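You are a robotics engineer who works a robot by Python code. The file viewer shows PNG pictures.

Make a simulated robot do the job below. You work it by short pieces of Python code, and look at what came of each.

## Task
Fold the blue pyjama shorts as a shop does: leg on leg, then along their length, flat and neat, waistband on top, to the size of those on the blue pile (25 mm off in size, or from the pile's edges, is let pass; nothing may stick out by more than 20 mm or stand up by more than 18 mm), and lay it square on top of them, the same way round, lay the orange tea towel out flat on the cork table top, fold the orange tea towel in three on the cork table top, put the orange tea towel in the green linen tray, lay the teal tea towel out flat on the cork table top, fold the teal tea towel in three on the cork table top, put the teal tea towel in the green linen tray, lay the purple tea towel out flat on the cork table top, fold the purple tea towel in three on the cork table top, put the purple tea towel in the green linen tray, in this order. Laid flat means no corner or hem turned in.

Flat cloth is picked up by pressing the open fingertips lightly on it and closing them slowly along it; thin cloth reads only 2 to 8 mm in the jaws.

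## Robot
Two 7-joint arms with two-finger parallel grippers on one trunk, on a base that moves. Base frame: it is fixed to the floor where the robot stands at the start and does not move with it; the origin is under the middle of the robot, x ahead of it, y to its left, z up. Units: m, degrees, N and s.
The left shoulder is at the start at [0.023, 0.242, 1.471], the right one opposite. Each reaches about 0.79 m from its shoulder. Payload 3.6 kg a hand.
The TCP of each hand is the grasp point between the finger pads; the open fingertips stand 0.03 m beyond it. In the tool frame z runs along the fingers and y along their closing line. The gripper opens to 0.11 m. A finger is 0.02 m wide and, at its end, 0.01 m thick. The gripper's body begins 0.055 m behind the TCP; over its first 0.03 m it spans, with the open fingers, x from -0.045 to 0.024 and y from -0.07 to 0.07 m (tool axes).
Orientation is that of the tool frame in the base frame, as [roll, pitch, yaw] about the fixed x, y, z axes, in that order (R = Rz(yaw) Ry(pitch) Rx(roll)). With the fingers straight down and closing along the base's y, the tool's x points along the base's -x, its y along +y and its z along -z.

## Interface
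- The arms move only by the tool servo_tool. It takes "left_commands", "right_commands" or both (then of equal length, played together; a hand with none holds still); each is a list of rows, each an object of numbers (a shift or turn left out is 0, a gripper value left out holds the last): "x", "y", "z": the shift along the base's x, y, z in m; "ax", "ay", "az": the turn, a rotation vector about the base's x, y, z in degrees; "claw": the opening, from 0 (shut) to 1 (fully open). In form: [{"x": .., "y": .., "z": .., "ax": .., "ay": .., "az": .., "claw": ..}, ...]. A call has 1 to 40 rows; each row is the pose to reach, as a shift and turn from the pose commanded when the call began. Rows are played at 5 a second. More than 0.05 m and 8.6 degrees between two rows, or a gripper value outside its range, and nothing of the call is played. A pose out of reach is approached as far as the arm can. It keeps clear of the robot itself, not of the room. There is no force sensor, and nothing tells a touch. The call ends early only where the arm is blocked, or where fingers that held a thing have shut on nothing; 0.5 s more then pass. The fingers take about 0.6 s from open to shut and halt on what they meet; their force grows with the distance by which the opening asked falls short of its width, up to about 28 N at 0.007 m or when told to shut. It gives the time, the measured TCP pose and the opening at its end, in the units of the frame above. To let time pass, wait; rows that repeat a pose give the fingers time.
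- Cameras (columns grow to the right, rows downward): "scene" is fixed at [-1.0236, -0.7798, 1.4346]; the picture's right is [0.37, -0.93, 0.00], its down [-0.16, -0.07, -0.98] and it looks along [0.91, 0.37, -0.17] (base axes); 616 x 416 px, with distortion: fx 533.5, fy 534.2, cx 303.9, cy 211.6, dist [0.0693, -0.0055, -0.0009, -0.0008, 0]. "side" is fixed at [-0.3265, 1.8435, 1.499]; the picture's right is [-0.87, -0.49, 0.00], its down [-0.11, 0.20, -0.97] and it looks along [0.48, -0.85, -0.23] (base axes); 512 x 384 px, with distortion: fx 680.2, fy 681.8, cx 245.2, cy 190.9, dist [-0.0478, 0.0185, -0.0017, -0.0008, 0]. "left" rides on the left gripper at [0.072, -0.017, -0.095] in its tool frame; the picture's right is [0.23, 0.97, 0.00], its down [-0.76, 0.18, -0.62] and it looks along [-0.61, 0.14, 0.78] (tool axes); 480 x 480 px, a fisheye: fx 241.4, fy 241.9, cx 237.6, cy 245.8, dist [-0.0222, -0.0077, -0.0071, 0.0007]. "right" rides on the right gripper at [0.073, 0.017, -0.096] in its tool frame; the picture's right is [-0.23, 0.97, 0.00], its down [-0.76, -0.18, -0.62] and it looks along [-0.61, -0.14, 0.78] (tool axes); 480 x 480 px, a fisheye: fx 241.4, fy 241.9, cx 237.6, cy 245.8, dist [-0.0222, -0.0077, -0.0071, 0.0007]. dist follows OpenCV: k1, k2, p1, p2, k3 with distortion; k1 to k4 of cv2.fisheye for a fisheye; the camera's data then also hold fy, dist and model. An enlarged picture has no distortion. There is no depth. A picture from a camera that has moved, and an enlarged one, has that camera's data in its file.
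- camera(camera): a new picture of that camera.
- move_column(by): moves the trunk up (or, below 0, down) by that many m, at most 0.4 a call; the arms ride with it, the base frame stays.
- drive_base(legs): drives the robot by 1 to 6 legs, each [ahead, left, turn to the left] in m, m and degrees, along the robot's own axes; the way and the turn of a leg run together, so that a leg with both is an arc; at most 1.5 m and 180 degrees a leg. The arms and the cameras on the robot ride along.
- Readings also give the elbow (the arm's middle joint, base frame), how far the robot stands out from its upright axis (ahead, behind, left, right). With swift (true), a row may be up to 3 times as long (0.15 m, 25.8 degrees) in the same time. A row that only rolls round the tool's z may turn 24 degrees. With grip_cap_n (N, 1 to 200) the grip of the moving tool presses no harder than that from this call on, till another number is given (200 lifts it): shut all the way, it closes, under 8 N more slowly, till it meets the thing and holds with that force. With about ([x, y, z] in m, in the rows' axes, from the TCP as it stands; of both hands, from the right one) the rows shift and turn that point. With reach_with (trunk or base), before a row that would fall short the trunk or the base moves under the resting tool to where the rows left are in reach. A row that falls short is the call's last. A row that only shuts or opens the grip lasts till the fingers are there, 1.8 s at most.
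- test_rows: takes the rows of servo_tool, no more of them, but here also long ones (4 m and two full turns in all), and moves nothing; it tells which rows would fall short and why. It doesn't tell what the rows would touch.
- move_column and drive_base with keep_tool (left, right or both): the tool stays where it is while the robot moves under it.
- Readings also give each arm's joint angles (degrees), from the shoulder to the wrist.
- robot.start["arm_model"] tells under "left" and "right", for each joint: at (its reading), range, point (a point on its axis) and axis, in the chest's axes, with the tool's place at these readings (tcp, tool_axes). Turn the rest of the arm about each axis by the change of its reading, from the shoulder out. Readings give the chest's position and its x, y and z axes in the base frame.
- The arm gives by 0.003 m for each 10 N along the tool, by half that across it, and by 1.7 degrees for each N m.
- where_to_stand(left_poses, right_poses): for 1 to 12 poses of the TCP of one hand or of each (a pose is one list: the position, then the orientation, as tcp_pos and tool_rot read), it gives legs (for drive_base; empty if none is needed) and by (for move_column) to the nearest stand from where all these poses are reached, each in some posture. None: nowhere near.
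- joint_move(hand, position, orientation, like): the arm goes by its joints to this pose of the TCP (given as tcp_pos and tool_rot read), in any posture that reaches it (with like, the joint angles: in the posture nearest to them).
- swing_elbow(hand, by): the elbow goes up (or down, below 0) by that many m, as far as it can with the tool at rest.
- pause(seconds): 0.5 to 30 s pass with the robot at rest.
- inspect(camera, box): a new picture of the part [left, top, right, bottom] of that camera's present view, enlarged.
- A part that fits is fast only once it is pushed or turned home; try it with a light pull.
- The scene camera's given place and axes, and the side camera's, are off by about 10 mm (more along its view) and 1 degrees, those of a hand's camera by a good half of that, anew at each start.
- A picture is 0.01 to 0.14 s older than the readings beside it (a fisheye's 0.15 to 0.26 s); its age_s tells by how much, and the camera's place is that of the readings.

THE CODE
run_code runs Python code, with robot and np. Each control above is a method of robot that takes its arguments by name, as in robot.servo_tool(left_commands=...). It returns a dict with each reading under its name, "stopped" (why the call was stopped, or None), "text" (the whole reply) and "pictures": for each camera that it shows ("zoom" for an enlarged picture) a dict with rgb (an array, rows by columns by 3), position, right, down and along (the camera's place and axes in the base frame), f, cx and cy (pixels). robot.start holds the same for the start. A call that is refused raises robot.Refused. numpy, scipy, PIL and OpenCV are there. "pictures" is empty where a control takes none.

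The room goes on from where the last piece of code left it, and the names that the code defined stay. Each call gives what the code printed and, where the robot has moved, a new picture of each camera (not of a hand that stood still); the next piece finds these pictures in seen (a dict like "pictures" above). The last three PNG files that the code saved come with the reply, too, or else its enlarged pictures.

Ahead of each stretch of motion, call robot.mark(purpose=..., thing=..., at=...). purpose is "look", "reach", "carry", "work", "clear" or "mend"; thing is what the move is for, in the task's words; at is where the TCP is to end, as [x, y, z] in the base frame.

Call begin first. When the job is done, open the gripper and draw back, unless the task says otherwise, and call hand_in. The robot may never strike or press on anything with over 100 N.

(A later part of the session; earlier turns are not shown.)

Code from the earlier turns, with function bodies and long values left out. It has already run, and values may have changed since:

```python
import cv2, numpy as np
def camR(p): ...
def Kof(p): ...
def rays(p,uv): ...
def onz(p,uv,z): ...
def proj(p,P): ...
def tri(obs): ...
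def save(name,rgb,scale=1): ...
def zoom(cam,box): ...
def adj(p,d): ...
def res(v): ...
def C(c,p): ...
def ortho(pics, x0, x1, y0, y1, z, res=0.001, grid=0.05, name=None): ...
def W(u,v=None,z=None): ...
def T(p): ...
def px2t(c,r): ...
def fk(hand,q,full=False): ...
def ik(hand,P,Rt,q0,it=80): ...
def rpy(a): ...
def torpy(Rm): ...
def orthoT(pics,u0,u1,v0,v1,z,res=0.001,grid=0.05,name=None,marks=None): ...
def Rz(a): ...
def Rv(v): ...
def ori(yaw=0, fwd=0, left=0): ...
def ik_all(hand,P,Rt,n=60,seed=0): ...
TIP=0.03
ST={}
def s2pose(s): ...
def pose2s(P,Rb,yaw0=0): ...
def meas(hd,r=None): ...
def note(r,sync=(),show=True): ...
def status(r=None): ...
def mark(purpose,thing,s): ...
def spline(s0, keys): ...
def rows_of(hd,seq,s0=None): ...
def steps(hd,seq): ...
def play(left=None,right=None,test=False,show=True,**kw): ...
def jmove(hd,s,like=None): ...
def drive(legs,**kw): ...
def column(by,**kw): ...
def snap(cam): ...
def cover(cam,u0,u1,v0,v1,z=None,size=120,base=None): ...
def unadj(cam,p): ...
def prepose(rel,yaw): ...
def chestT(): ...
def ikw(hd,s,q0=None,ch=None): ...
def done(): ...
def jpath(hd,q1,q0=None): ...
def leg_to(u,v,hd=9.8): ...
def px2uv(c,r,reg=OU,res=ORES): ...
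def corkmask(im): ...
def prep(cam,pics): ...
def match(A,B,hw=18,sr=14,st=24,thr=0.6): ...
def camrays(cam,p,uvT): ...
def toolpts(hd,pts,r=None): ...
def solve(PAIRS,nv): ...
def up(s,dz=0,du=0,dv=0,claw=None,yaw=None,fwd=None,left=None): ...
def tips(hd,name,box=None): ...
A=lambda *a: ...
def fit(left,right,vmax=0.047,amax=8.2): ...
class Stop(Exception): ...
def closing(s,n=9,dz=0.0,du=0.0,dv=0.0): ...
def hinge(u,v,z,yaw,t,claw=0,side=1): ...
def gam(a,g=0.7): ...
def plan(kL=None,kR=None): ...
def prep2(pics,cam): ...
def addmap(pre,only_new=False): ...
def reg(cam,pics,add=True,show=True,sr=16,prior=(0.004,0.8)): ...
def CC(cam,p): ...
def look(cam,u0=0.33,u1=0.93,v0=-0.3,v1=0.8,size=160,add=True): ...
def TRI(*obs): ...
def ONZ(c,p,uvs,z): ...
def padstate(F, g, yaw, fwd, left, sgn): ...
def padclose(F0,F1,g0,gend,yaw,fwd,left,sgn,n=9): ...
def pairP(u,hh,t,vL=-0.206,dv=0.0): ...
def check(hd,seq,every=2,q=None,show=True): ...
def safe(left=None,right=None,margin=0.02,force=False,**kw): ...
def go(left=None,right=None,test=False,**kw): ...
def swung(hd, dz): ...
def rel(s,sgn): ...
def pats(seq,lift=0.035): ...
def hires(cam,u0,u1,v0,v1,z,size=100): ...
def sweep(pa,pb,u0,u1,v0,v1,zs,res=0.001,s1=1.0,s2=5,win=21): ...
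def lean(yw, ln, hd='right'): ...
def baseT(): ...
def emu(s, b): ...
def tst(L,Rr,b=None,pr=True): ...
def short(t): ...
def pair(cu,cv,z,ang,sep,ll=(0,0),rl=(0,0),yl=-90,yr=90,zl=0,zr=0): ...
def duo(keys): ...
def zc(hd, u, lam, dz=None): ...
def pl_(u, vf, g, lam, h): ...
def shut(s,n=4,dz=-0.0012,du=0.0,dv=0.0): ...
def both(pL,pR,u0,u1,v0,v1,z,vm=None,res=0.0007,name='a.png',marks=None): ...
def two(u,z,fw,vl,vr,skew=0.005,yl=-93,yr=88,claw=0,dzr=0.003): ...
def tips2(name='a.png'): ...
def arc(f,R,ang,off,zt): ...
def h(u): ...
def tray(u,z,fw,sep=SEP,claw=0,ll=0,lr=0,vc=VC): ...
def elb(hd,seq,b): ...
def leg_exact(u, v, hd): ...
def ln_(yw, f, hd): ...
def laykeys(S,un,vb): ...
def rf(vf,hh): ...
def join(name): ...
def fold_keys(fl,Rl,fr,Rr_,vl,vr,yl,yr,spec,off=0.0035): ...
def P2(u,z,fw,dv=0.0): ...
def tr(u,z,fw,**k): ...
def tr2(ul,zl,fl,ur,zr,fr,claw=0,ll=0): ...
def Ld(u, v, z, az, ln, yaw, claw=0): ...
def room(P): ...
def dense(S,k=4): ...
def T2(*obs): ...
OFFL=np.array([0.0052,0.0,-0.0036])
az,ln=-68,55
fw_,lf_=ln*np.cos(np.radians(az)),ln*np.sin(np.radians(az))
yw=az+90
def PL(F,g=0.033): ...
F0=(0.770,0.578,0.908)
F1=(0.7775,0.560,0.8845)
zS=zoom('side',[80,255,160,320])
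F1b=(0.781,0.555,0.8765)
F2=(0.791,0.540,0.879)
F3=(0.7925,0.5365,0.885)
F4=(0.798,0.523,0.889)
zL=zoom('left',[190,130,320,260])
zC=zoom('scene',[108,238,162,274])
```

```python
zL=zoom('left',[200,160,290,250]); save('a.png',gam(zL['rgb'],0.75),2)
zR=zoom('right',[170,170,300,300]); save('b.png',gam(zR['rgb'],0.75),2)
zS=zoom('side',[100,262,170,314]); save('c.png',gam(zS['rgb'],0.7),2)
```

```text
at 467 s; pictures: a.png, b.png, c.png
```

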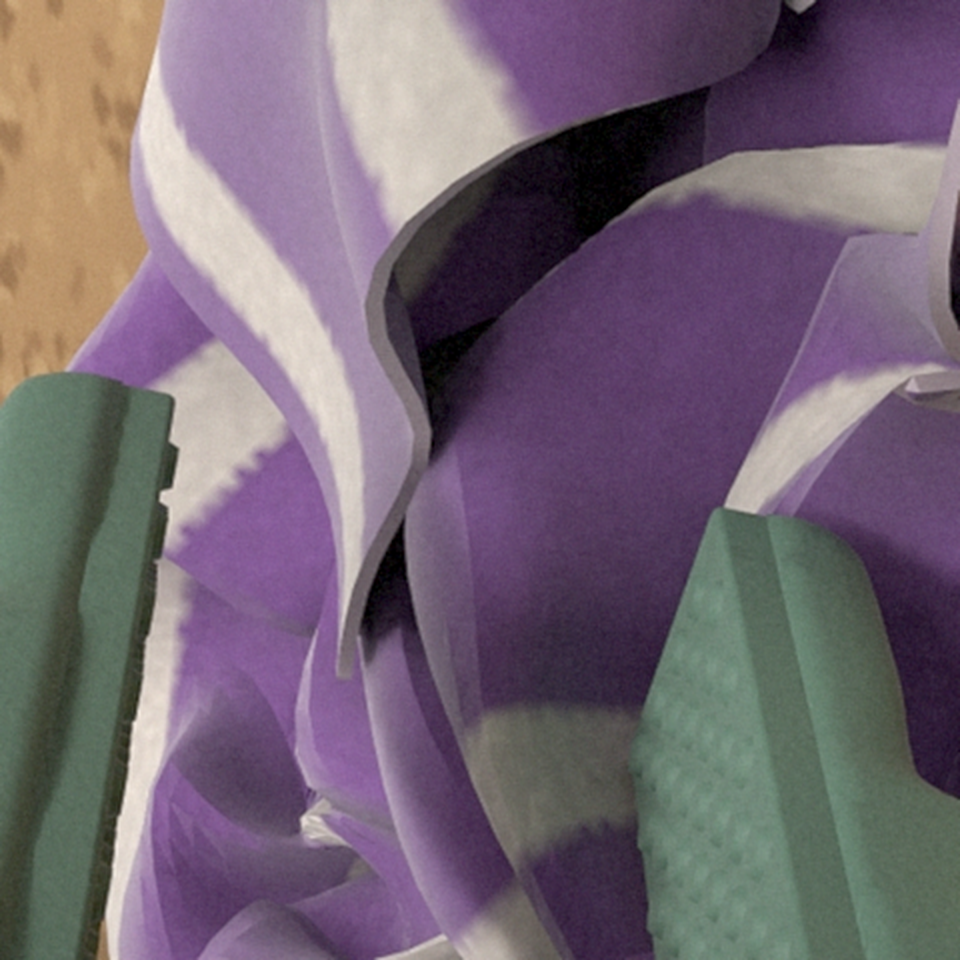

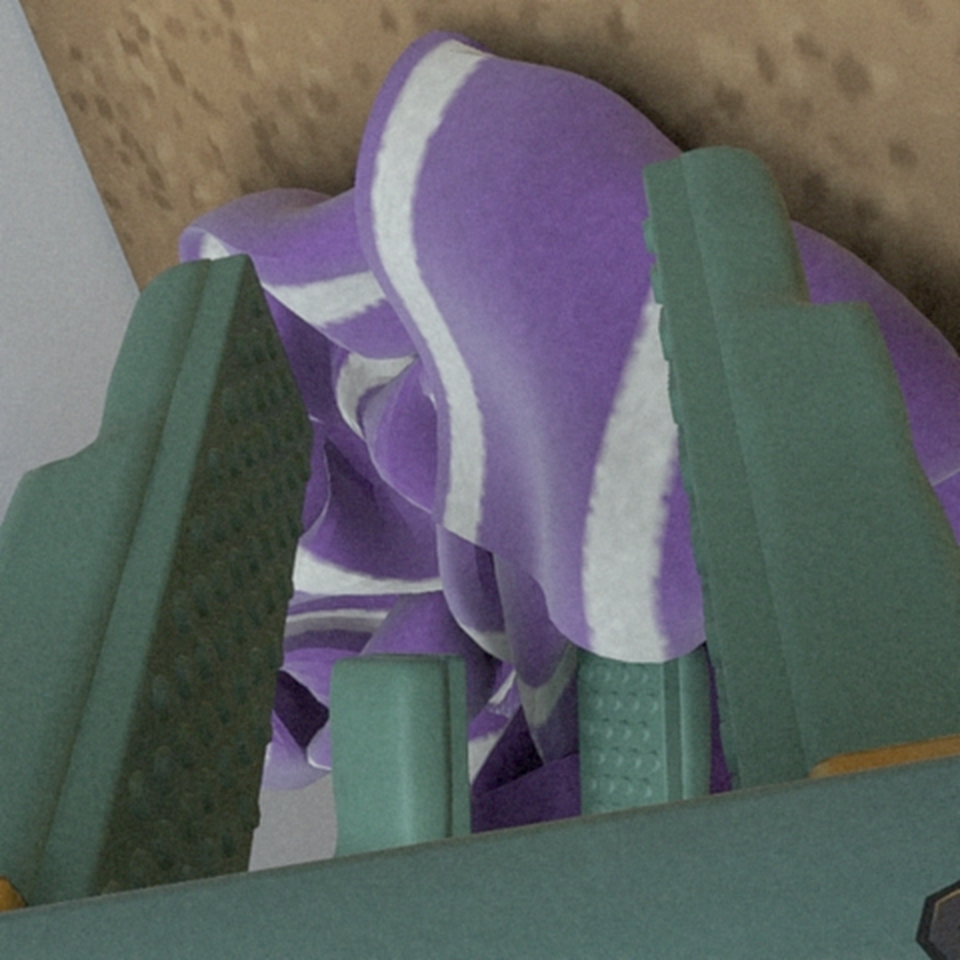

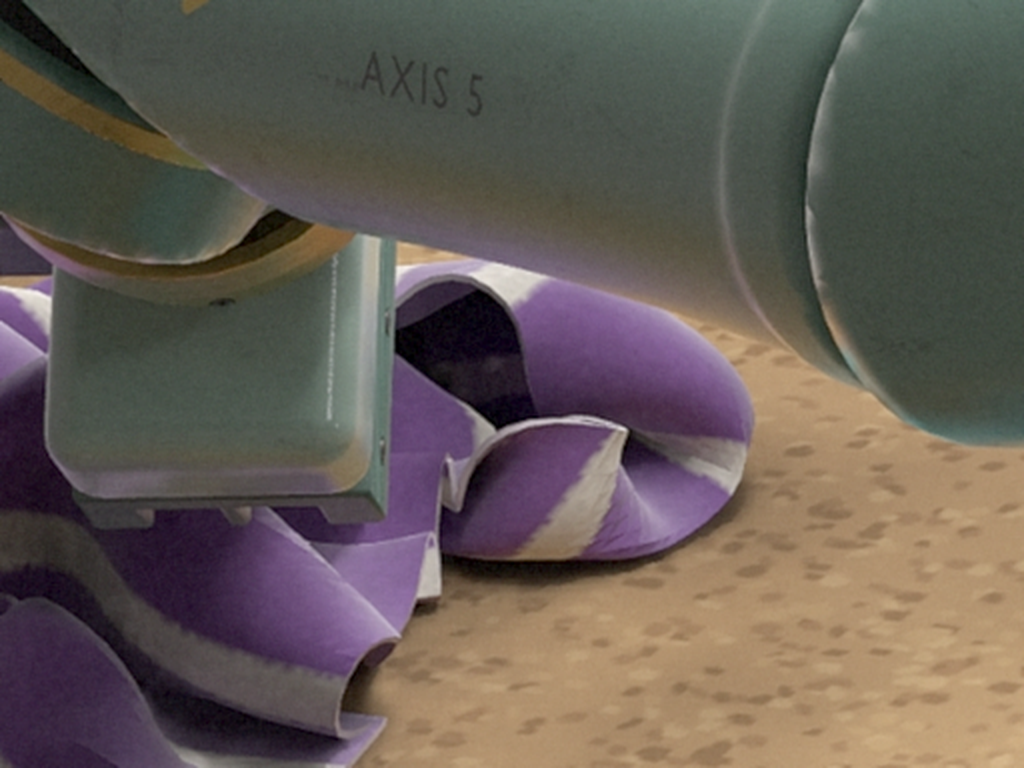

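```python
cl,cr=CC('left',zL),CC('right',zR)
tipc=T(toolpts('left',[[0,0,TIP]]))[0]-OFFL; Rt=ori(*ST['left'][3:6]); print(tipc,np.round(Rt,2))
def rel(X): return np.round((np.array(X)-tipc)@Rt,4)
for nm,a,b in(('corner',(345,678),(438,520)),('s1 in',(372,565),(475,541)),('s2 far',(398,240),(590,652)),('s2 near',(540,138),(670,660)),('upper pad tip near corner',(172,395),(465,657))):
    X,e=T2((cl,a),(cr,b)); print(nm,X,e,rel(X))
def trace(cA,ptsA,cB,curve):
    curve=np.array(curve,float); tt=np.linspace(0,len(curve)-1,150); cv=np.c_[np.interp(tt,range(len(curve)),curve[:,0]),np.interp(tt,range(len(curve)),curve[:,1])]; out=[]
    for p in ptsA:
        rs=[T2((cA,p),(cB,tuple(q))) for q in cv]; i=int(np.argmin([r_[1][0] for r_ in rs])); out.append(rs[i][0]); print(p,np.round(cv[i]),rs[i],rel(rs[i][0]))
    return np.array(out)
E_=trace(cr,[(500,555),(530,572),(546,600),(565,635)],cl,[(345,678),(362,590),(400,510),(422,460),(412,400),(380,330),(378,280),(400,235)])
H_=trace(cr,[(436,450),(425,375),(385,300),(358,200)],cl,[(338,678),(338,560),(325,470),(280,390),(215,330),(150,250),(132,170)])
```

```text
[0.801  0.5132 0.9026] [[-0.93 -0.21  0.31]
 [-0.37  0.53 -0.76]
 [ 0.   -0.82 -0.57]]
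corner [0.8271 0.5037 0.891 ] [0.0007 0.0007] [-0.0207 -0.0012  0.0219]
s1 in [0.8152 0.5014 0.8938] [0.0001 0.0001] [-0.0088 -0.0022  0.0184]
s2 far [0.7825 0.4992 0.9069] [0.0003 0.0003] [ 0.0224 -0.007   0.0025]
s2 near [0.773  0.5004 0.9023] [0.0003 0.0003] [ 0.0307 -0.0006  0.0013]
upper pad tip near corner [0.7965 0.4982 0.9163] [0.0005 0.0005] [ 0.0098 -0.0183  0.0022]
(500, 555) [397. 516.] (array([0.8093, 0.5014, 0.8946]), array([0., 0.])) [-0.0033 -0.0016  0.0161]
(530, 572) [421. 451.] (array([0.8023, 0.501 , 0.896 ]), array([0., 0.])) [ 0.0033 -0.0014  0.0135]
(546, 600) [387. 345.] (array([0.7937, 0.4983, 0.9019]), array([0., 0.])) [ 0.0123 -0.0058  0.0095]
(565, 635) [378. 279.] (array([0.7869, 0.4986, 0.9061]), array([0., 0.])) [ 0.0185 -0.0077  0.0048]
(436, 450) [335. 541.] (array([0.8261, 0.4924, 0.8872]), array([0., 0.])) [-0.0155 -0.0039  0.0323]
(425, 375) [326. 480.] (array([0.8307, 0.4837, 0.8814]), array([0., 0.])) [-0.0165 -0.0048  0.0437]
(385, 300) [338. 573.] (array([0.8498, 0.4813, 0.8698]), array([0., 0.])) [-0.0333 -0.0006  0.058 ]
(358, 200) [226. 340.] (array([0.8426, 0.4598, 0.8745]), array([0., 0.])) [-0.0186 -0.0144  0.0695]
at 467 s; pictures: none, as the robot has not moved
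```

```python
def PT(x,y,z,g): return padstate(tipc+Rt@np.array([x,y,z])+OFFL,g,yw,fw_,lf_,1)
go([(3,PT(0.017,0.0015,-0.004,0.022)),(3,PT(0.017,0.001,0.018,0.022))],None,margin=0.012)
zL=zoom('left',[190,140,300,250]); save('a.png',gam(zL['rgb'],0.75),2)
zR=zoom('right',[170,170,300,300]); save('b.png',gam(zR['rgb'],0.75),2)
zC=zoom('scene',[112,238,166,274]); save('c.png',gam(zC['rgb'],0.7),2)
```

```text
left ik err 0.0 {'body-table': (0.028, 5)}
every row is in reach
left rows 6 max step [0.009 0.   ]
left tip [0.7977 0.4865 0.8961] ang [ 22.2  20.5 -51.3] gap 0.0212 err [-0.0004 -0.0013 -0.0008] q [ 74  14 -64  44 122 -58  44] elb [0.46 0.76 1.06]
right tip [0.7647 0.4247 0.9352] ang [89.8 41.8  0.1] gap 0.0332 err [-0.0003 -0.0003  0.0002] q [  70   10  -61   82   53 -100   -2] elb [0.46 0.19 1.04]
t 468.6 chest [0.157 0.465 1.179] base [0.023, 0.4759, 10.0]
at 469 s; pictures: scene, left, side, a.png, b.png, c.png
```

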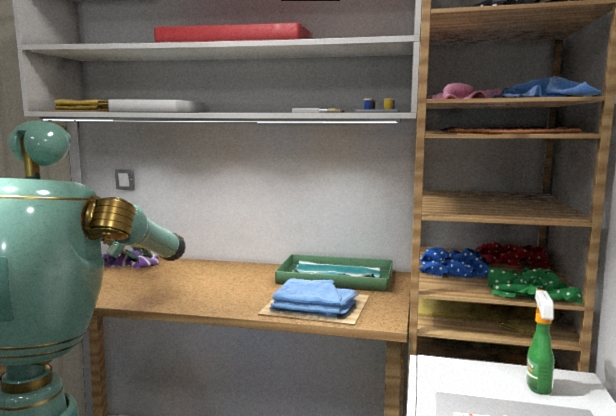

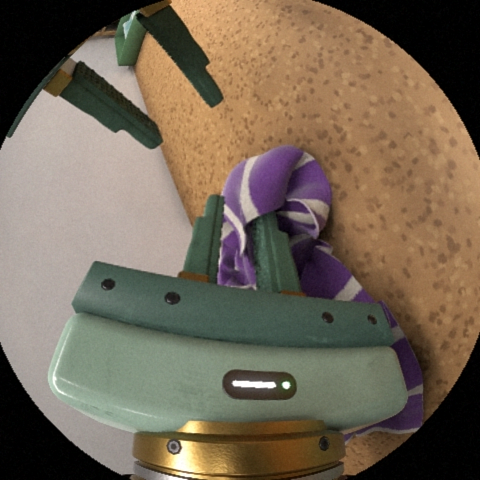

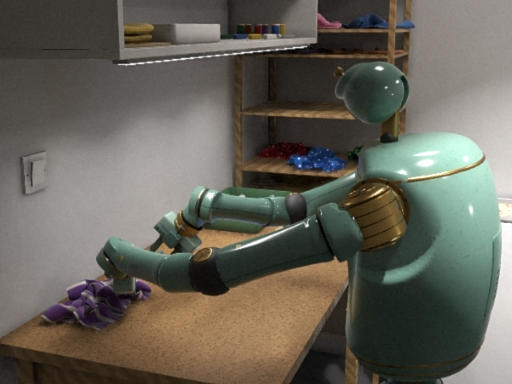

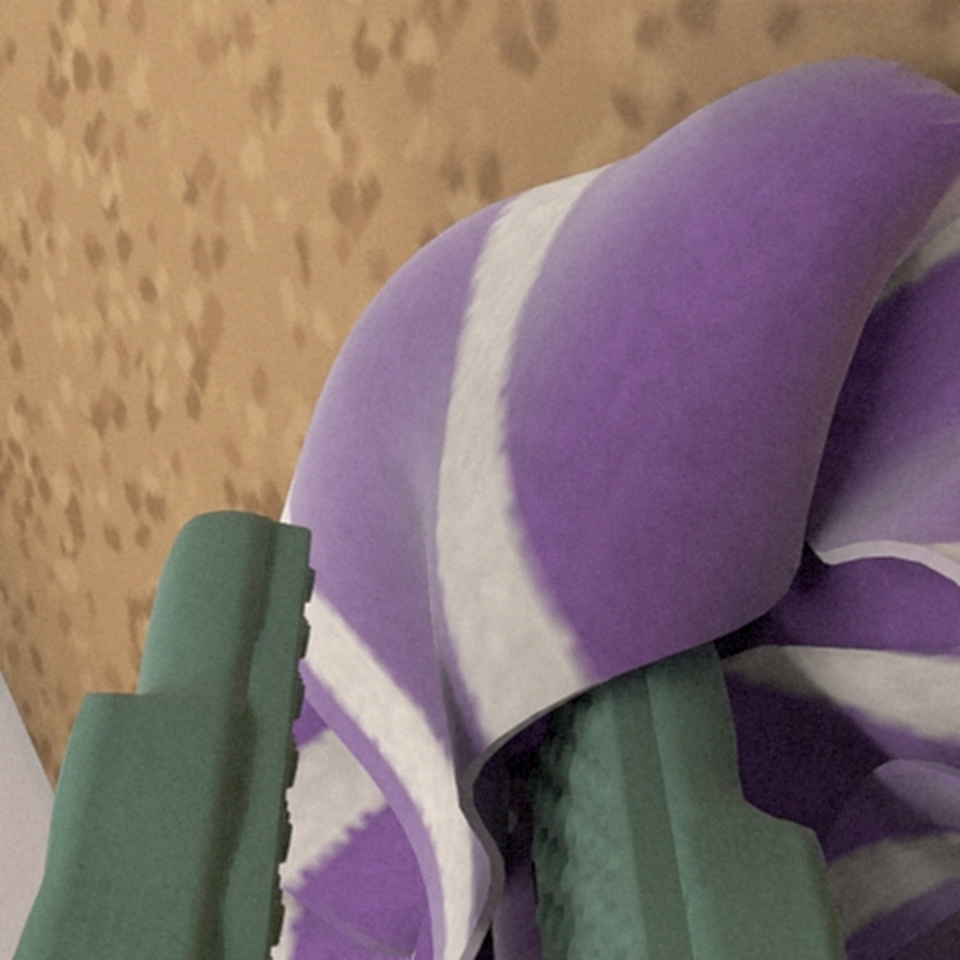

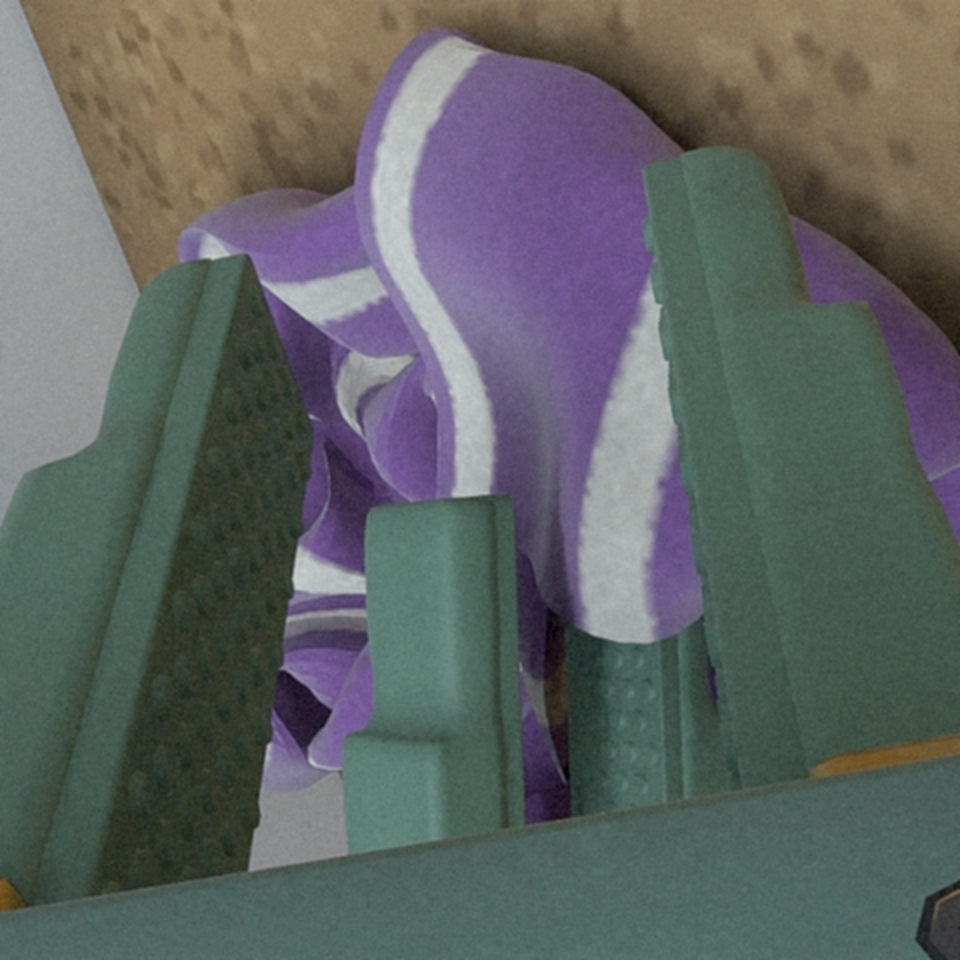

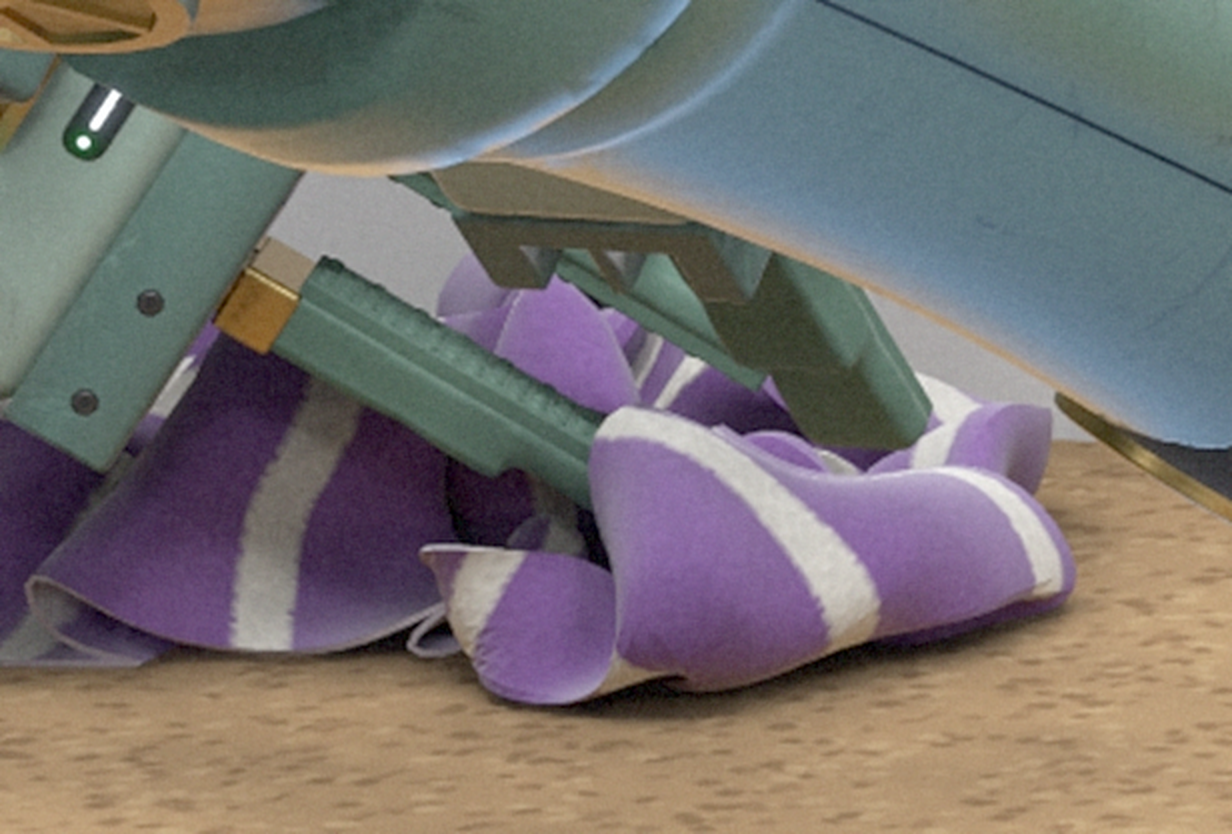

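```python
rows=[PT(0.017,0.000,0.019,0.015),PT(0.017,-0.001,0.019,0.008),PT(0.017,-0.002,0.019,0.0)]
rows[1][6]=0.05
safe(np.array(rows+[rows[-1]]),None,margin=0.012)
mark('work','purple tea towel',A(0.60,0.58,1.27,0,0,0,0))
sl=ST['left'].copy()
go([(4,up(sl,0.07,-0.025,0.012,yaw=8))],[(4,A(0.735,0.385,0.955,90,35,5,0.3))],margin=0.012)
zS=zoom('side',[35,225,195,345]); save('a.png',gam(zS['rgb'],0.7),2)
zL=zoom('left',[150,110,350,290]); save('b.png',gam(zL['rgb'],0.75),2)
```

```text
left ik err 0.0 {'body-table': (0.021, 2)}
every row is in reach
left rows 4 max step [0.003 0.   ]
left tip [0.7963 0.4907 0.8894] ang [ 21.9  20.7 -51.2] gap 0.0018 err [-0.0003 -0.0007 -0.0003] q [ 74  14 -64  45 121 -57  43] elb [0.46 0.76 1.06]
right tip [0.7648 0.4246 0.9352] ang [89.8 41.8  0.1] gap 0.0332 err [-0.0002 -0.0004  0.0002] q [  70   10  -61   82   53 -100   -2] elb [0.46 0.19 1.04]
t 469.5 chest [0.157 0.465 1.179] base [0.023, 0.4759, 10.0]
left ik err 0.0001 {'body-table': (0.035, 0)}
every row is in reach
left rows 4 max step [0.024 4.375]
right rows 4 max step [0.017 2.668]
left tip [0.7718 0.5027 0.96  ] ang [  8.4  20.6 -50.8] gap 0.0018 err [ 0.0001 -0.0007  0.0003] q [ 78  25 -67  65 118 -58  47] elb [0.45 0.81 1.08]
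right tip [0.7348 0.3845 0.9553] ang [90.1 35.3  5.2] gap 0.0332 err [-0.0002 -0.0005  0.0003] q [  68   19  -55   93   67 -108   -2] elb [0.45 0.15 1.04]
t 470.8 chest [0.157 0.465 1.179] base [0.023, 0.4759, 10.0]
at 471 s; pictures: scene, right, left, side, a.png, b.png
```

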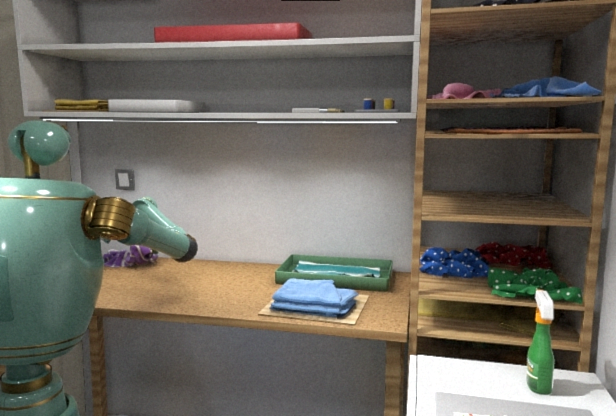

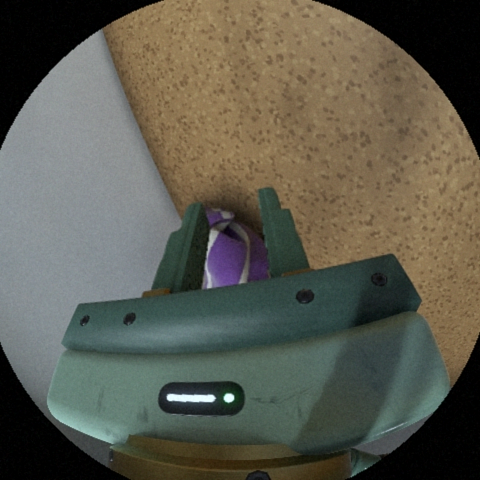

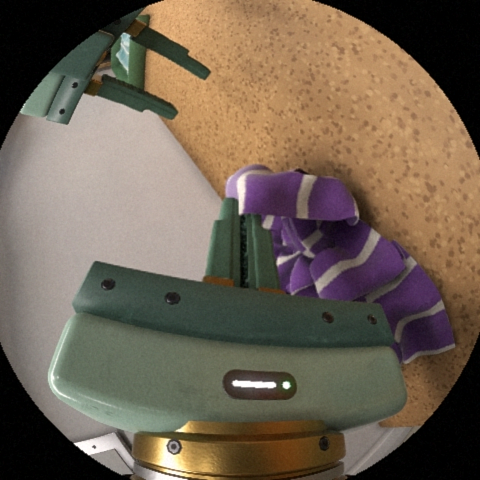

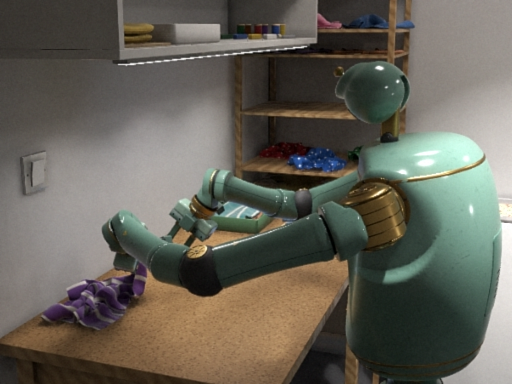

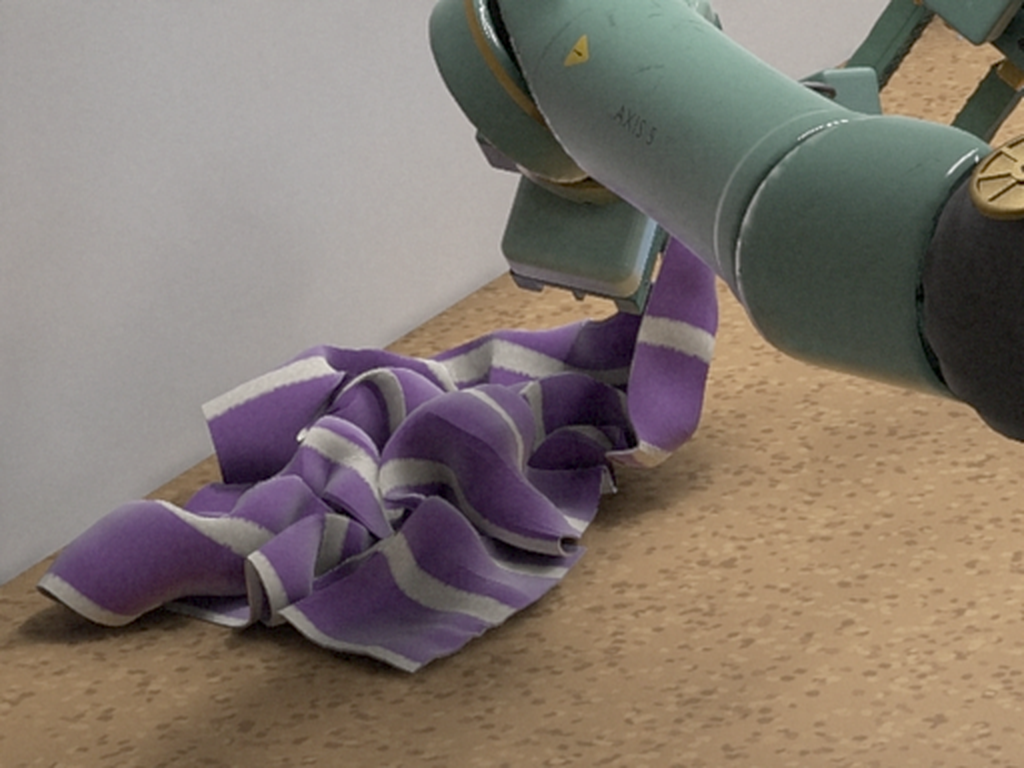

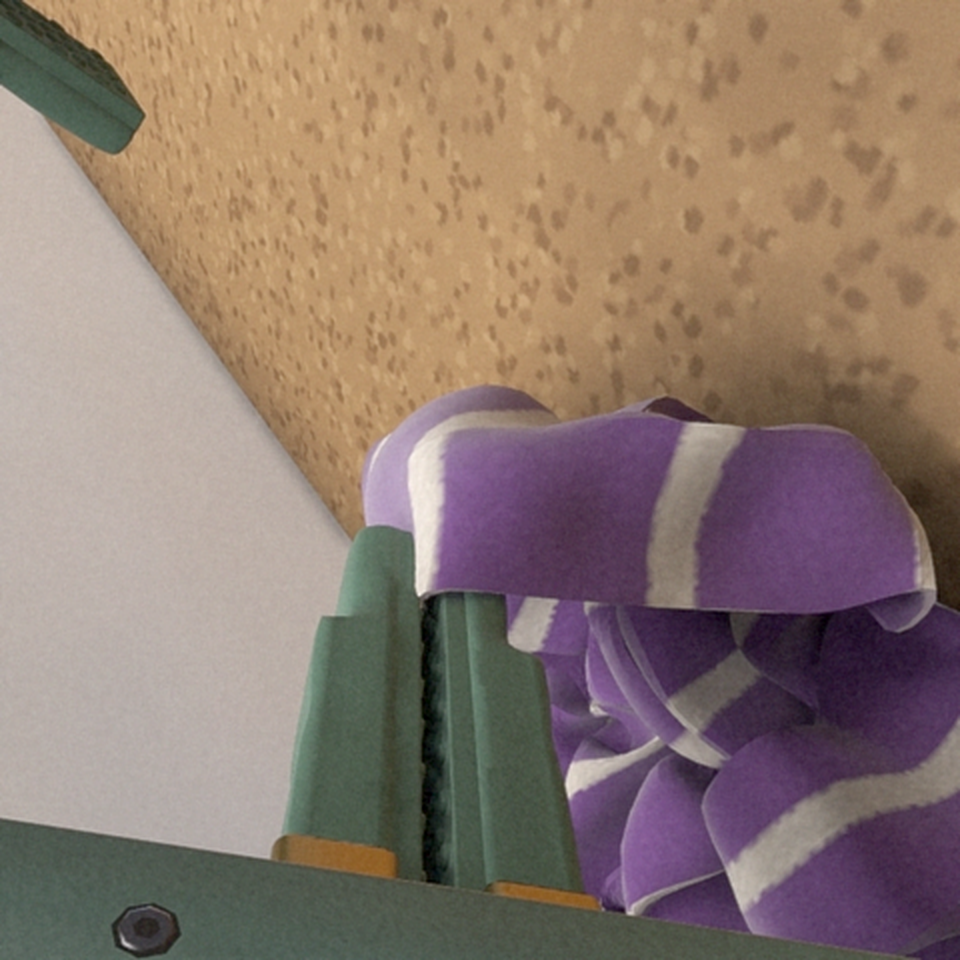

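```python
KL=[(5,Ld(0.75,0.485,1.015,-50,52,-30)),(4,Ld(0.72,0.435,0.98,-20,48,-66)),(3,Ld(0.70,0.405,0.915,0,44,-88)),(3,Ld(0.665,0.395,0.872,0,40,-90))]
KR=[(5,A(0.68,0.28,0.975,90,22,3,0.3)),(4,A(0.645,0.235,0.975,90,12,2,0.31)),(3,A(0.64,0.23,0.97,90,8,1,0.31)),(3,A(0.64,0.23,0.965,90,5,0,0.31))]
mark('work','purple tea towel',KL[-1][1])
go(KL,KR,margin=0.012)
zS=zoom('side',[35,235,235,345]); save('a.png',gam(zS['rgb'],0.7),2)
zL=zoom('left',[130,80,380,290]); save('b.png',gam(zL['rgb'],0.75),2)
zC=zoom('scene',[100,235,180,290]); save('c.png',gam(zC['rgb'],0.7),2)
```

```text
left ik err 0.0001 {'body-table': (0.032, 24)}
every row is in reach
left rows 25 max step [0.022 8.062]
right rows 25 max step [0.015 1.69 ]
left tip [0.6647 0.3938 0.8717] ang [-90.  40.  -0.] gap 0.0018 err [-0.0003 -0.0012 -0.0003] q [  88   -2 -103   83   67  -93   34] elb [0.48 0.67 1.11]
right tip [0.6403 0.2294 0.9655] ang [90.1  4.9  0. ] gap 0.0332 err [ 0.0003 -0.0006  0.0005] q [  78   41  -59   96  121 -133    7] elb [0.42 0.04 1.1 ]
t 476.2 chest [0.157 0.465 1.18 ] base [0.023, 0.4759, 10.0]
at 476 s; pictures: scene, right, left, side, a.png, b.png, c.png
```

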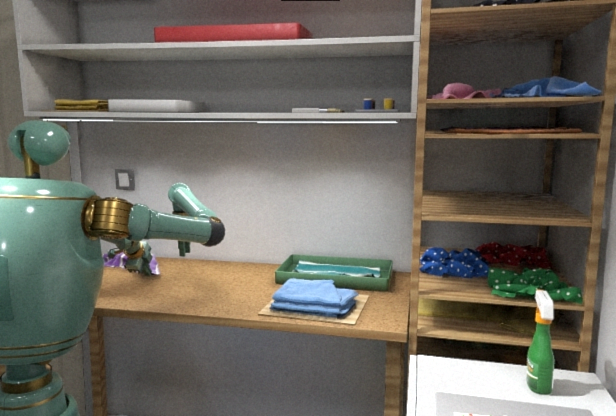

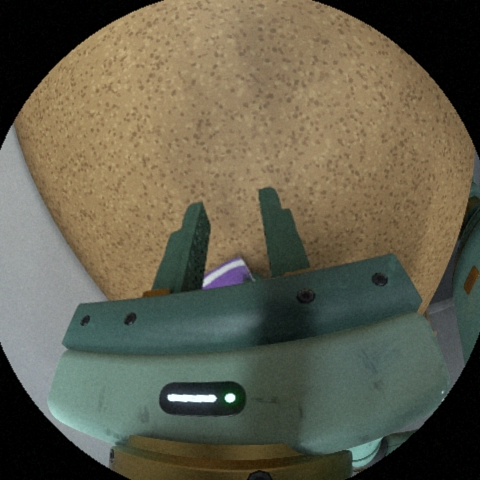

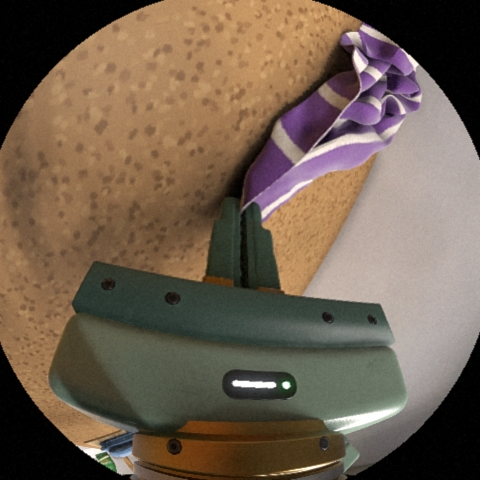

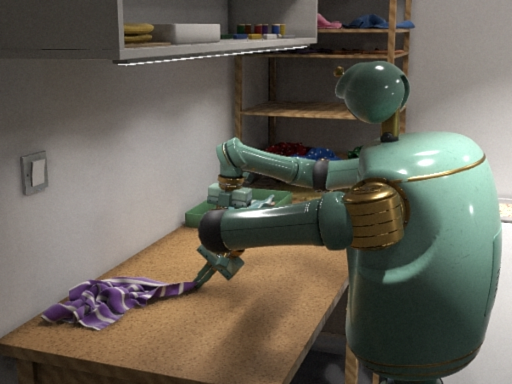

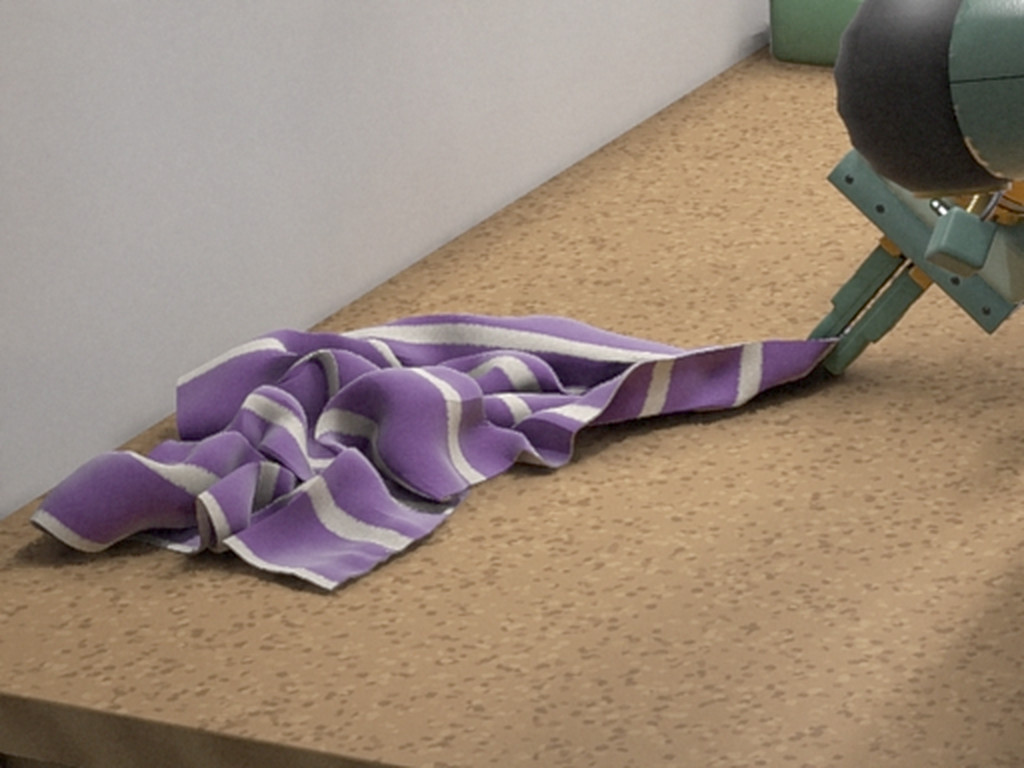

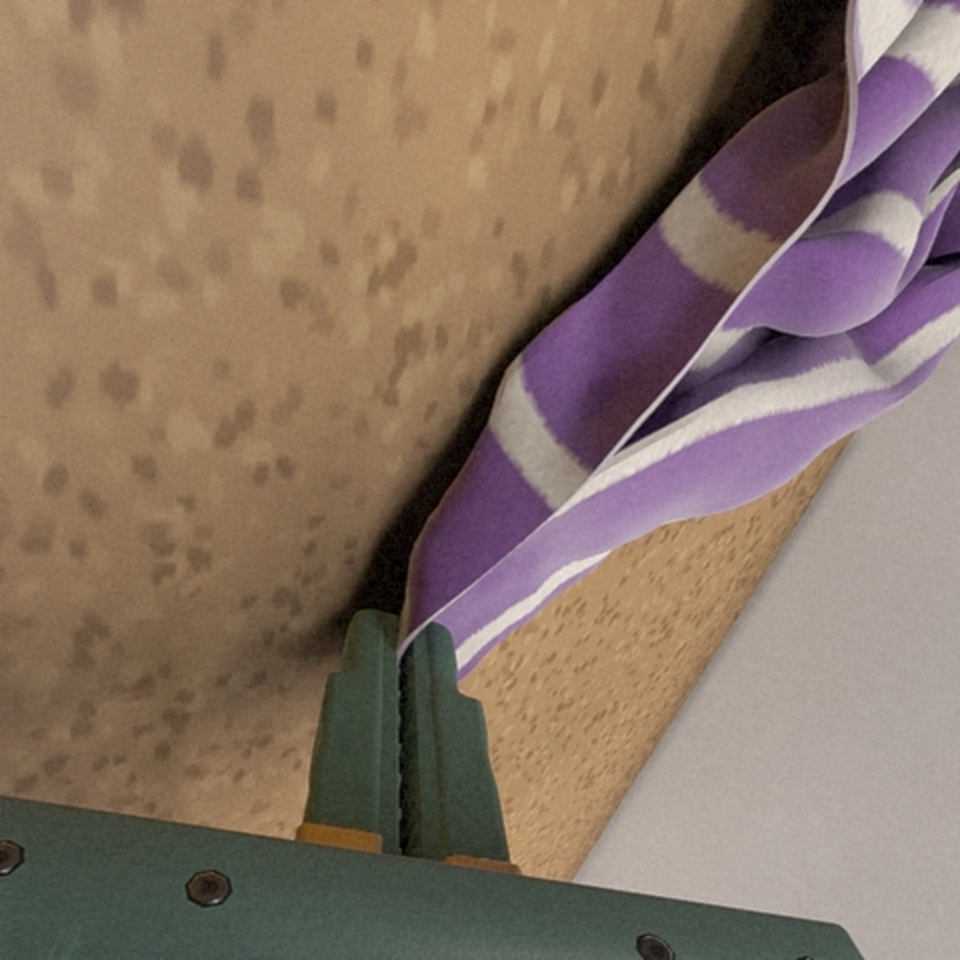

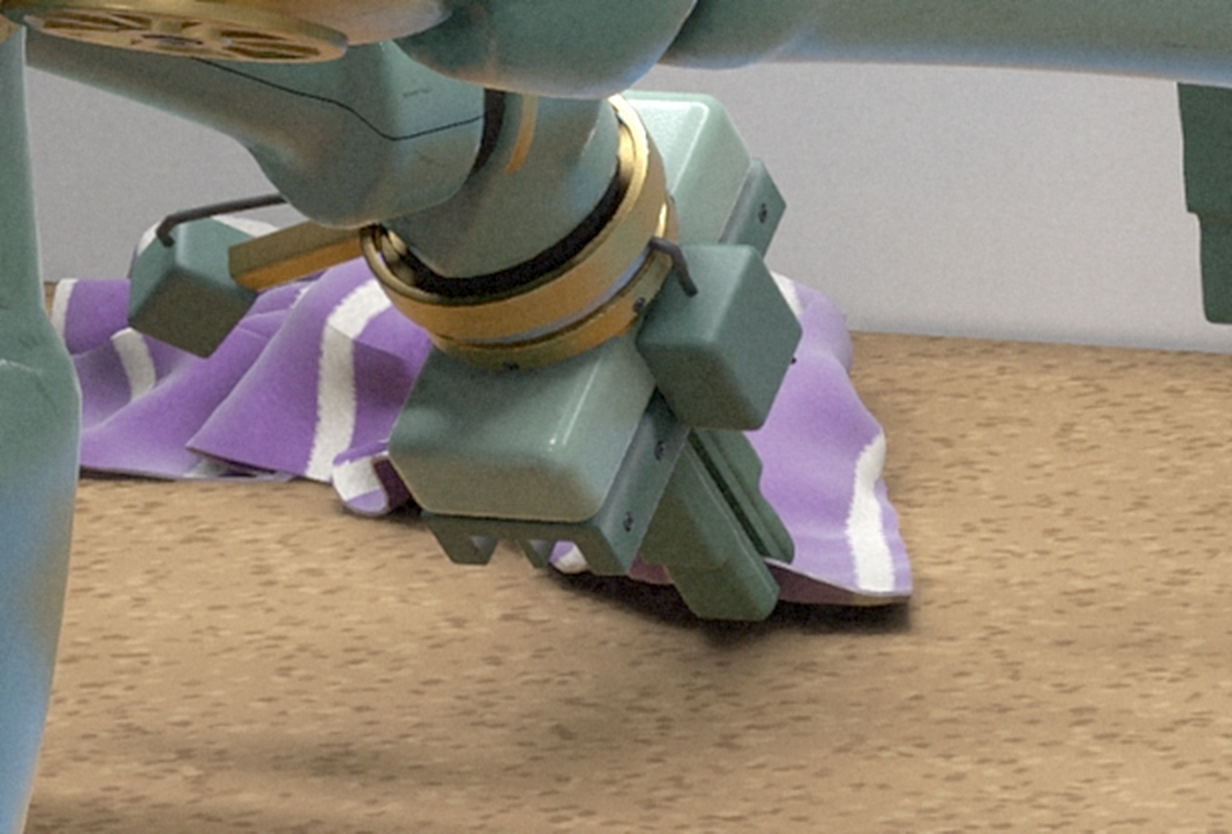

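```python
c1=A(0.7715,0.677,0.861,-99,1.3,0,0.31)
for fw in(1.3,3,5,8): print(fw,tst([up(c1,0.06,fwd=10),up(c1,fwd=fw)],None,pr=False)[:160])
```

```text
1.3 every row is in reach
3 every row is in reach
5 every row is in reach
8 every row is in reach
at 476 s; pictures: scene, side
```

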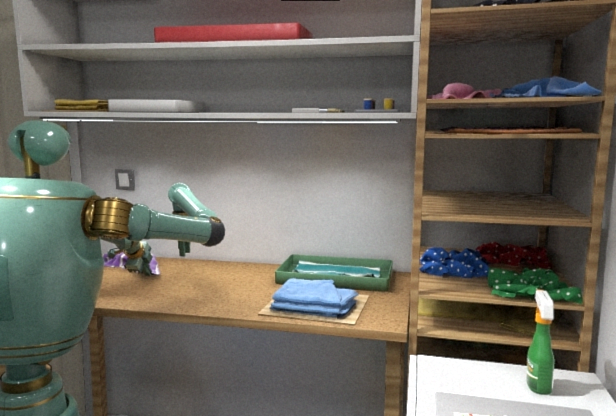

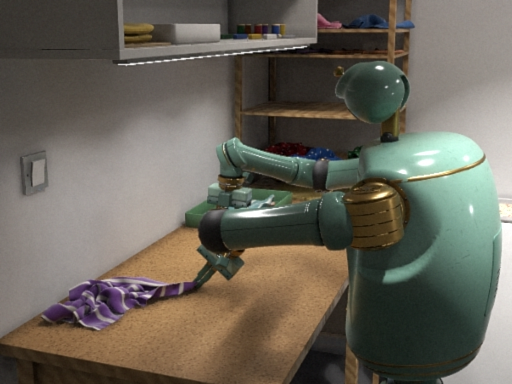

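```python
r0=ST['right'].copy()
KL=[(3,A(0.660,0.395,0.872,-90,32,0,0.18)),(3,A(0.632,0.395,0.870,-90,25,0,0.18)),(4,A(0.64,0.46,0.925,-92,18,0,0.31)),(7,A(0.762,0.677,0.925,-99,4,0,0.31))]
KR=[(3,r0),(3,r0),(4,up(r0,-0.005,0.002,0.02,fwd=4)),(7,A(0.668,0.36,0.925,90,1,0,0.31))]
mark('reach','purple tea towel',c1)
go(KL,KR,margin=0.012)
pL=look('left',0.50,0.80,0.55,0.81); pR=look('right',0.50,0.85,0.15,0.42)
pL=hires('left',0.70,0.86,0.60,0.76,0.863); pR=hires('right',0.60,0.76,0.30,0.46,0.863)
orthoT(pL,0.70,0.86,0.60,0.76,0.863,res=0.0003,grid=0.02,name='t1.png'); orthoT(pR,0.60,0.76,0.30,0.46,0.863,res=0.0003,grid=0.02,name='t2.png'); join('a.png')
zS=zoom('side',[35,245,235,345]); save('b.png',gam(zS['rgb'],0.7),2)
zC=zoom('scene',[100,235,180,290]); save('c.png',gam(zC['rgb'],0.7),2)
```

```text
left ik err 0.0001 {'body-table': (0.036, 0)}
every row is in reach
left rows 17 max step [0.045 2.984]
right rows 17 max step [0.022 0.523]
left tip [0.7614 0.6765 0.9252] ang [-99.2   4.   -0. ] gap 0.035 err [-0.0006 -0.0005  0.0002] q [  92   20  -81   48  112 -106  -38] elb [0.48 0.79 1.15]
right tip [0.6675 0.3602 0.9254] ang [89.9  1.1  0.1] gap 0.0332 err [-0.0005  0.0002  0.0004] q [  79   18  -63   77  113 -131    9] elb [0.47 0.15 1.09]
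t 480.1 chest [0.157 0.465 1.179] base [0.023, 0.4759, 10.0]
left reg n 151 med 0.08 mm; rot [-0.66  0.01  0.36] true-told tip mm [-4.8 -3.3  2.7]
right reg n 263 med 0.1 mm; rot [0.34 0.13 0.43] true-told tip mm [-5.1 -0.5 -2.2]
at 480 s; pictures: scene, right, left, side, a.png, b.png, c.png
```

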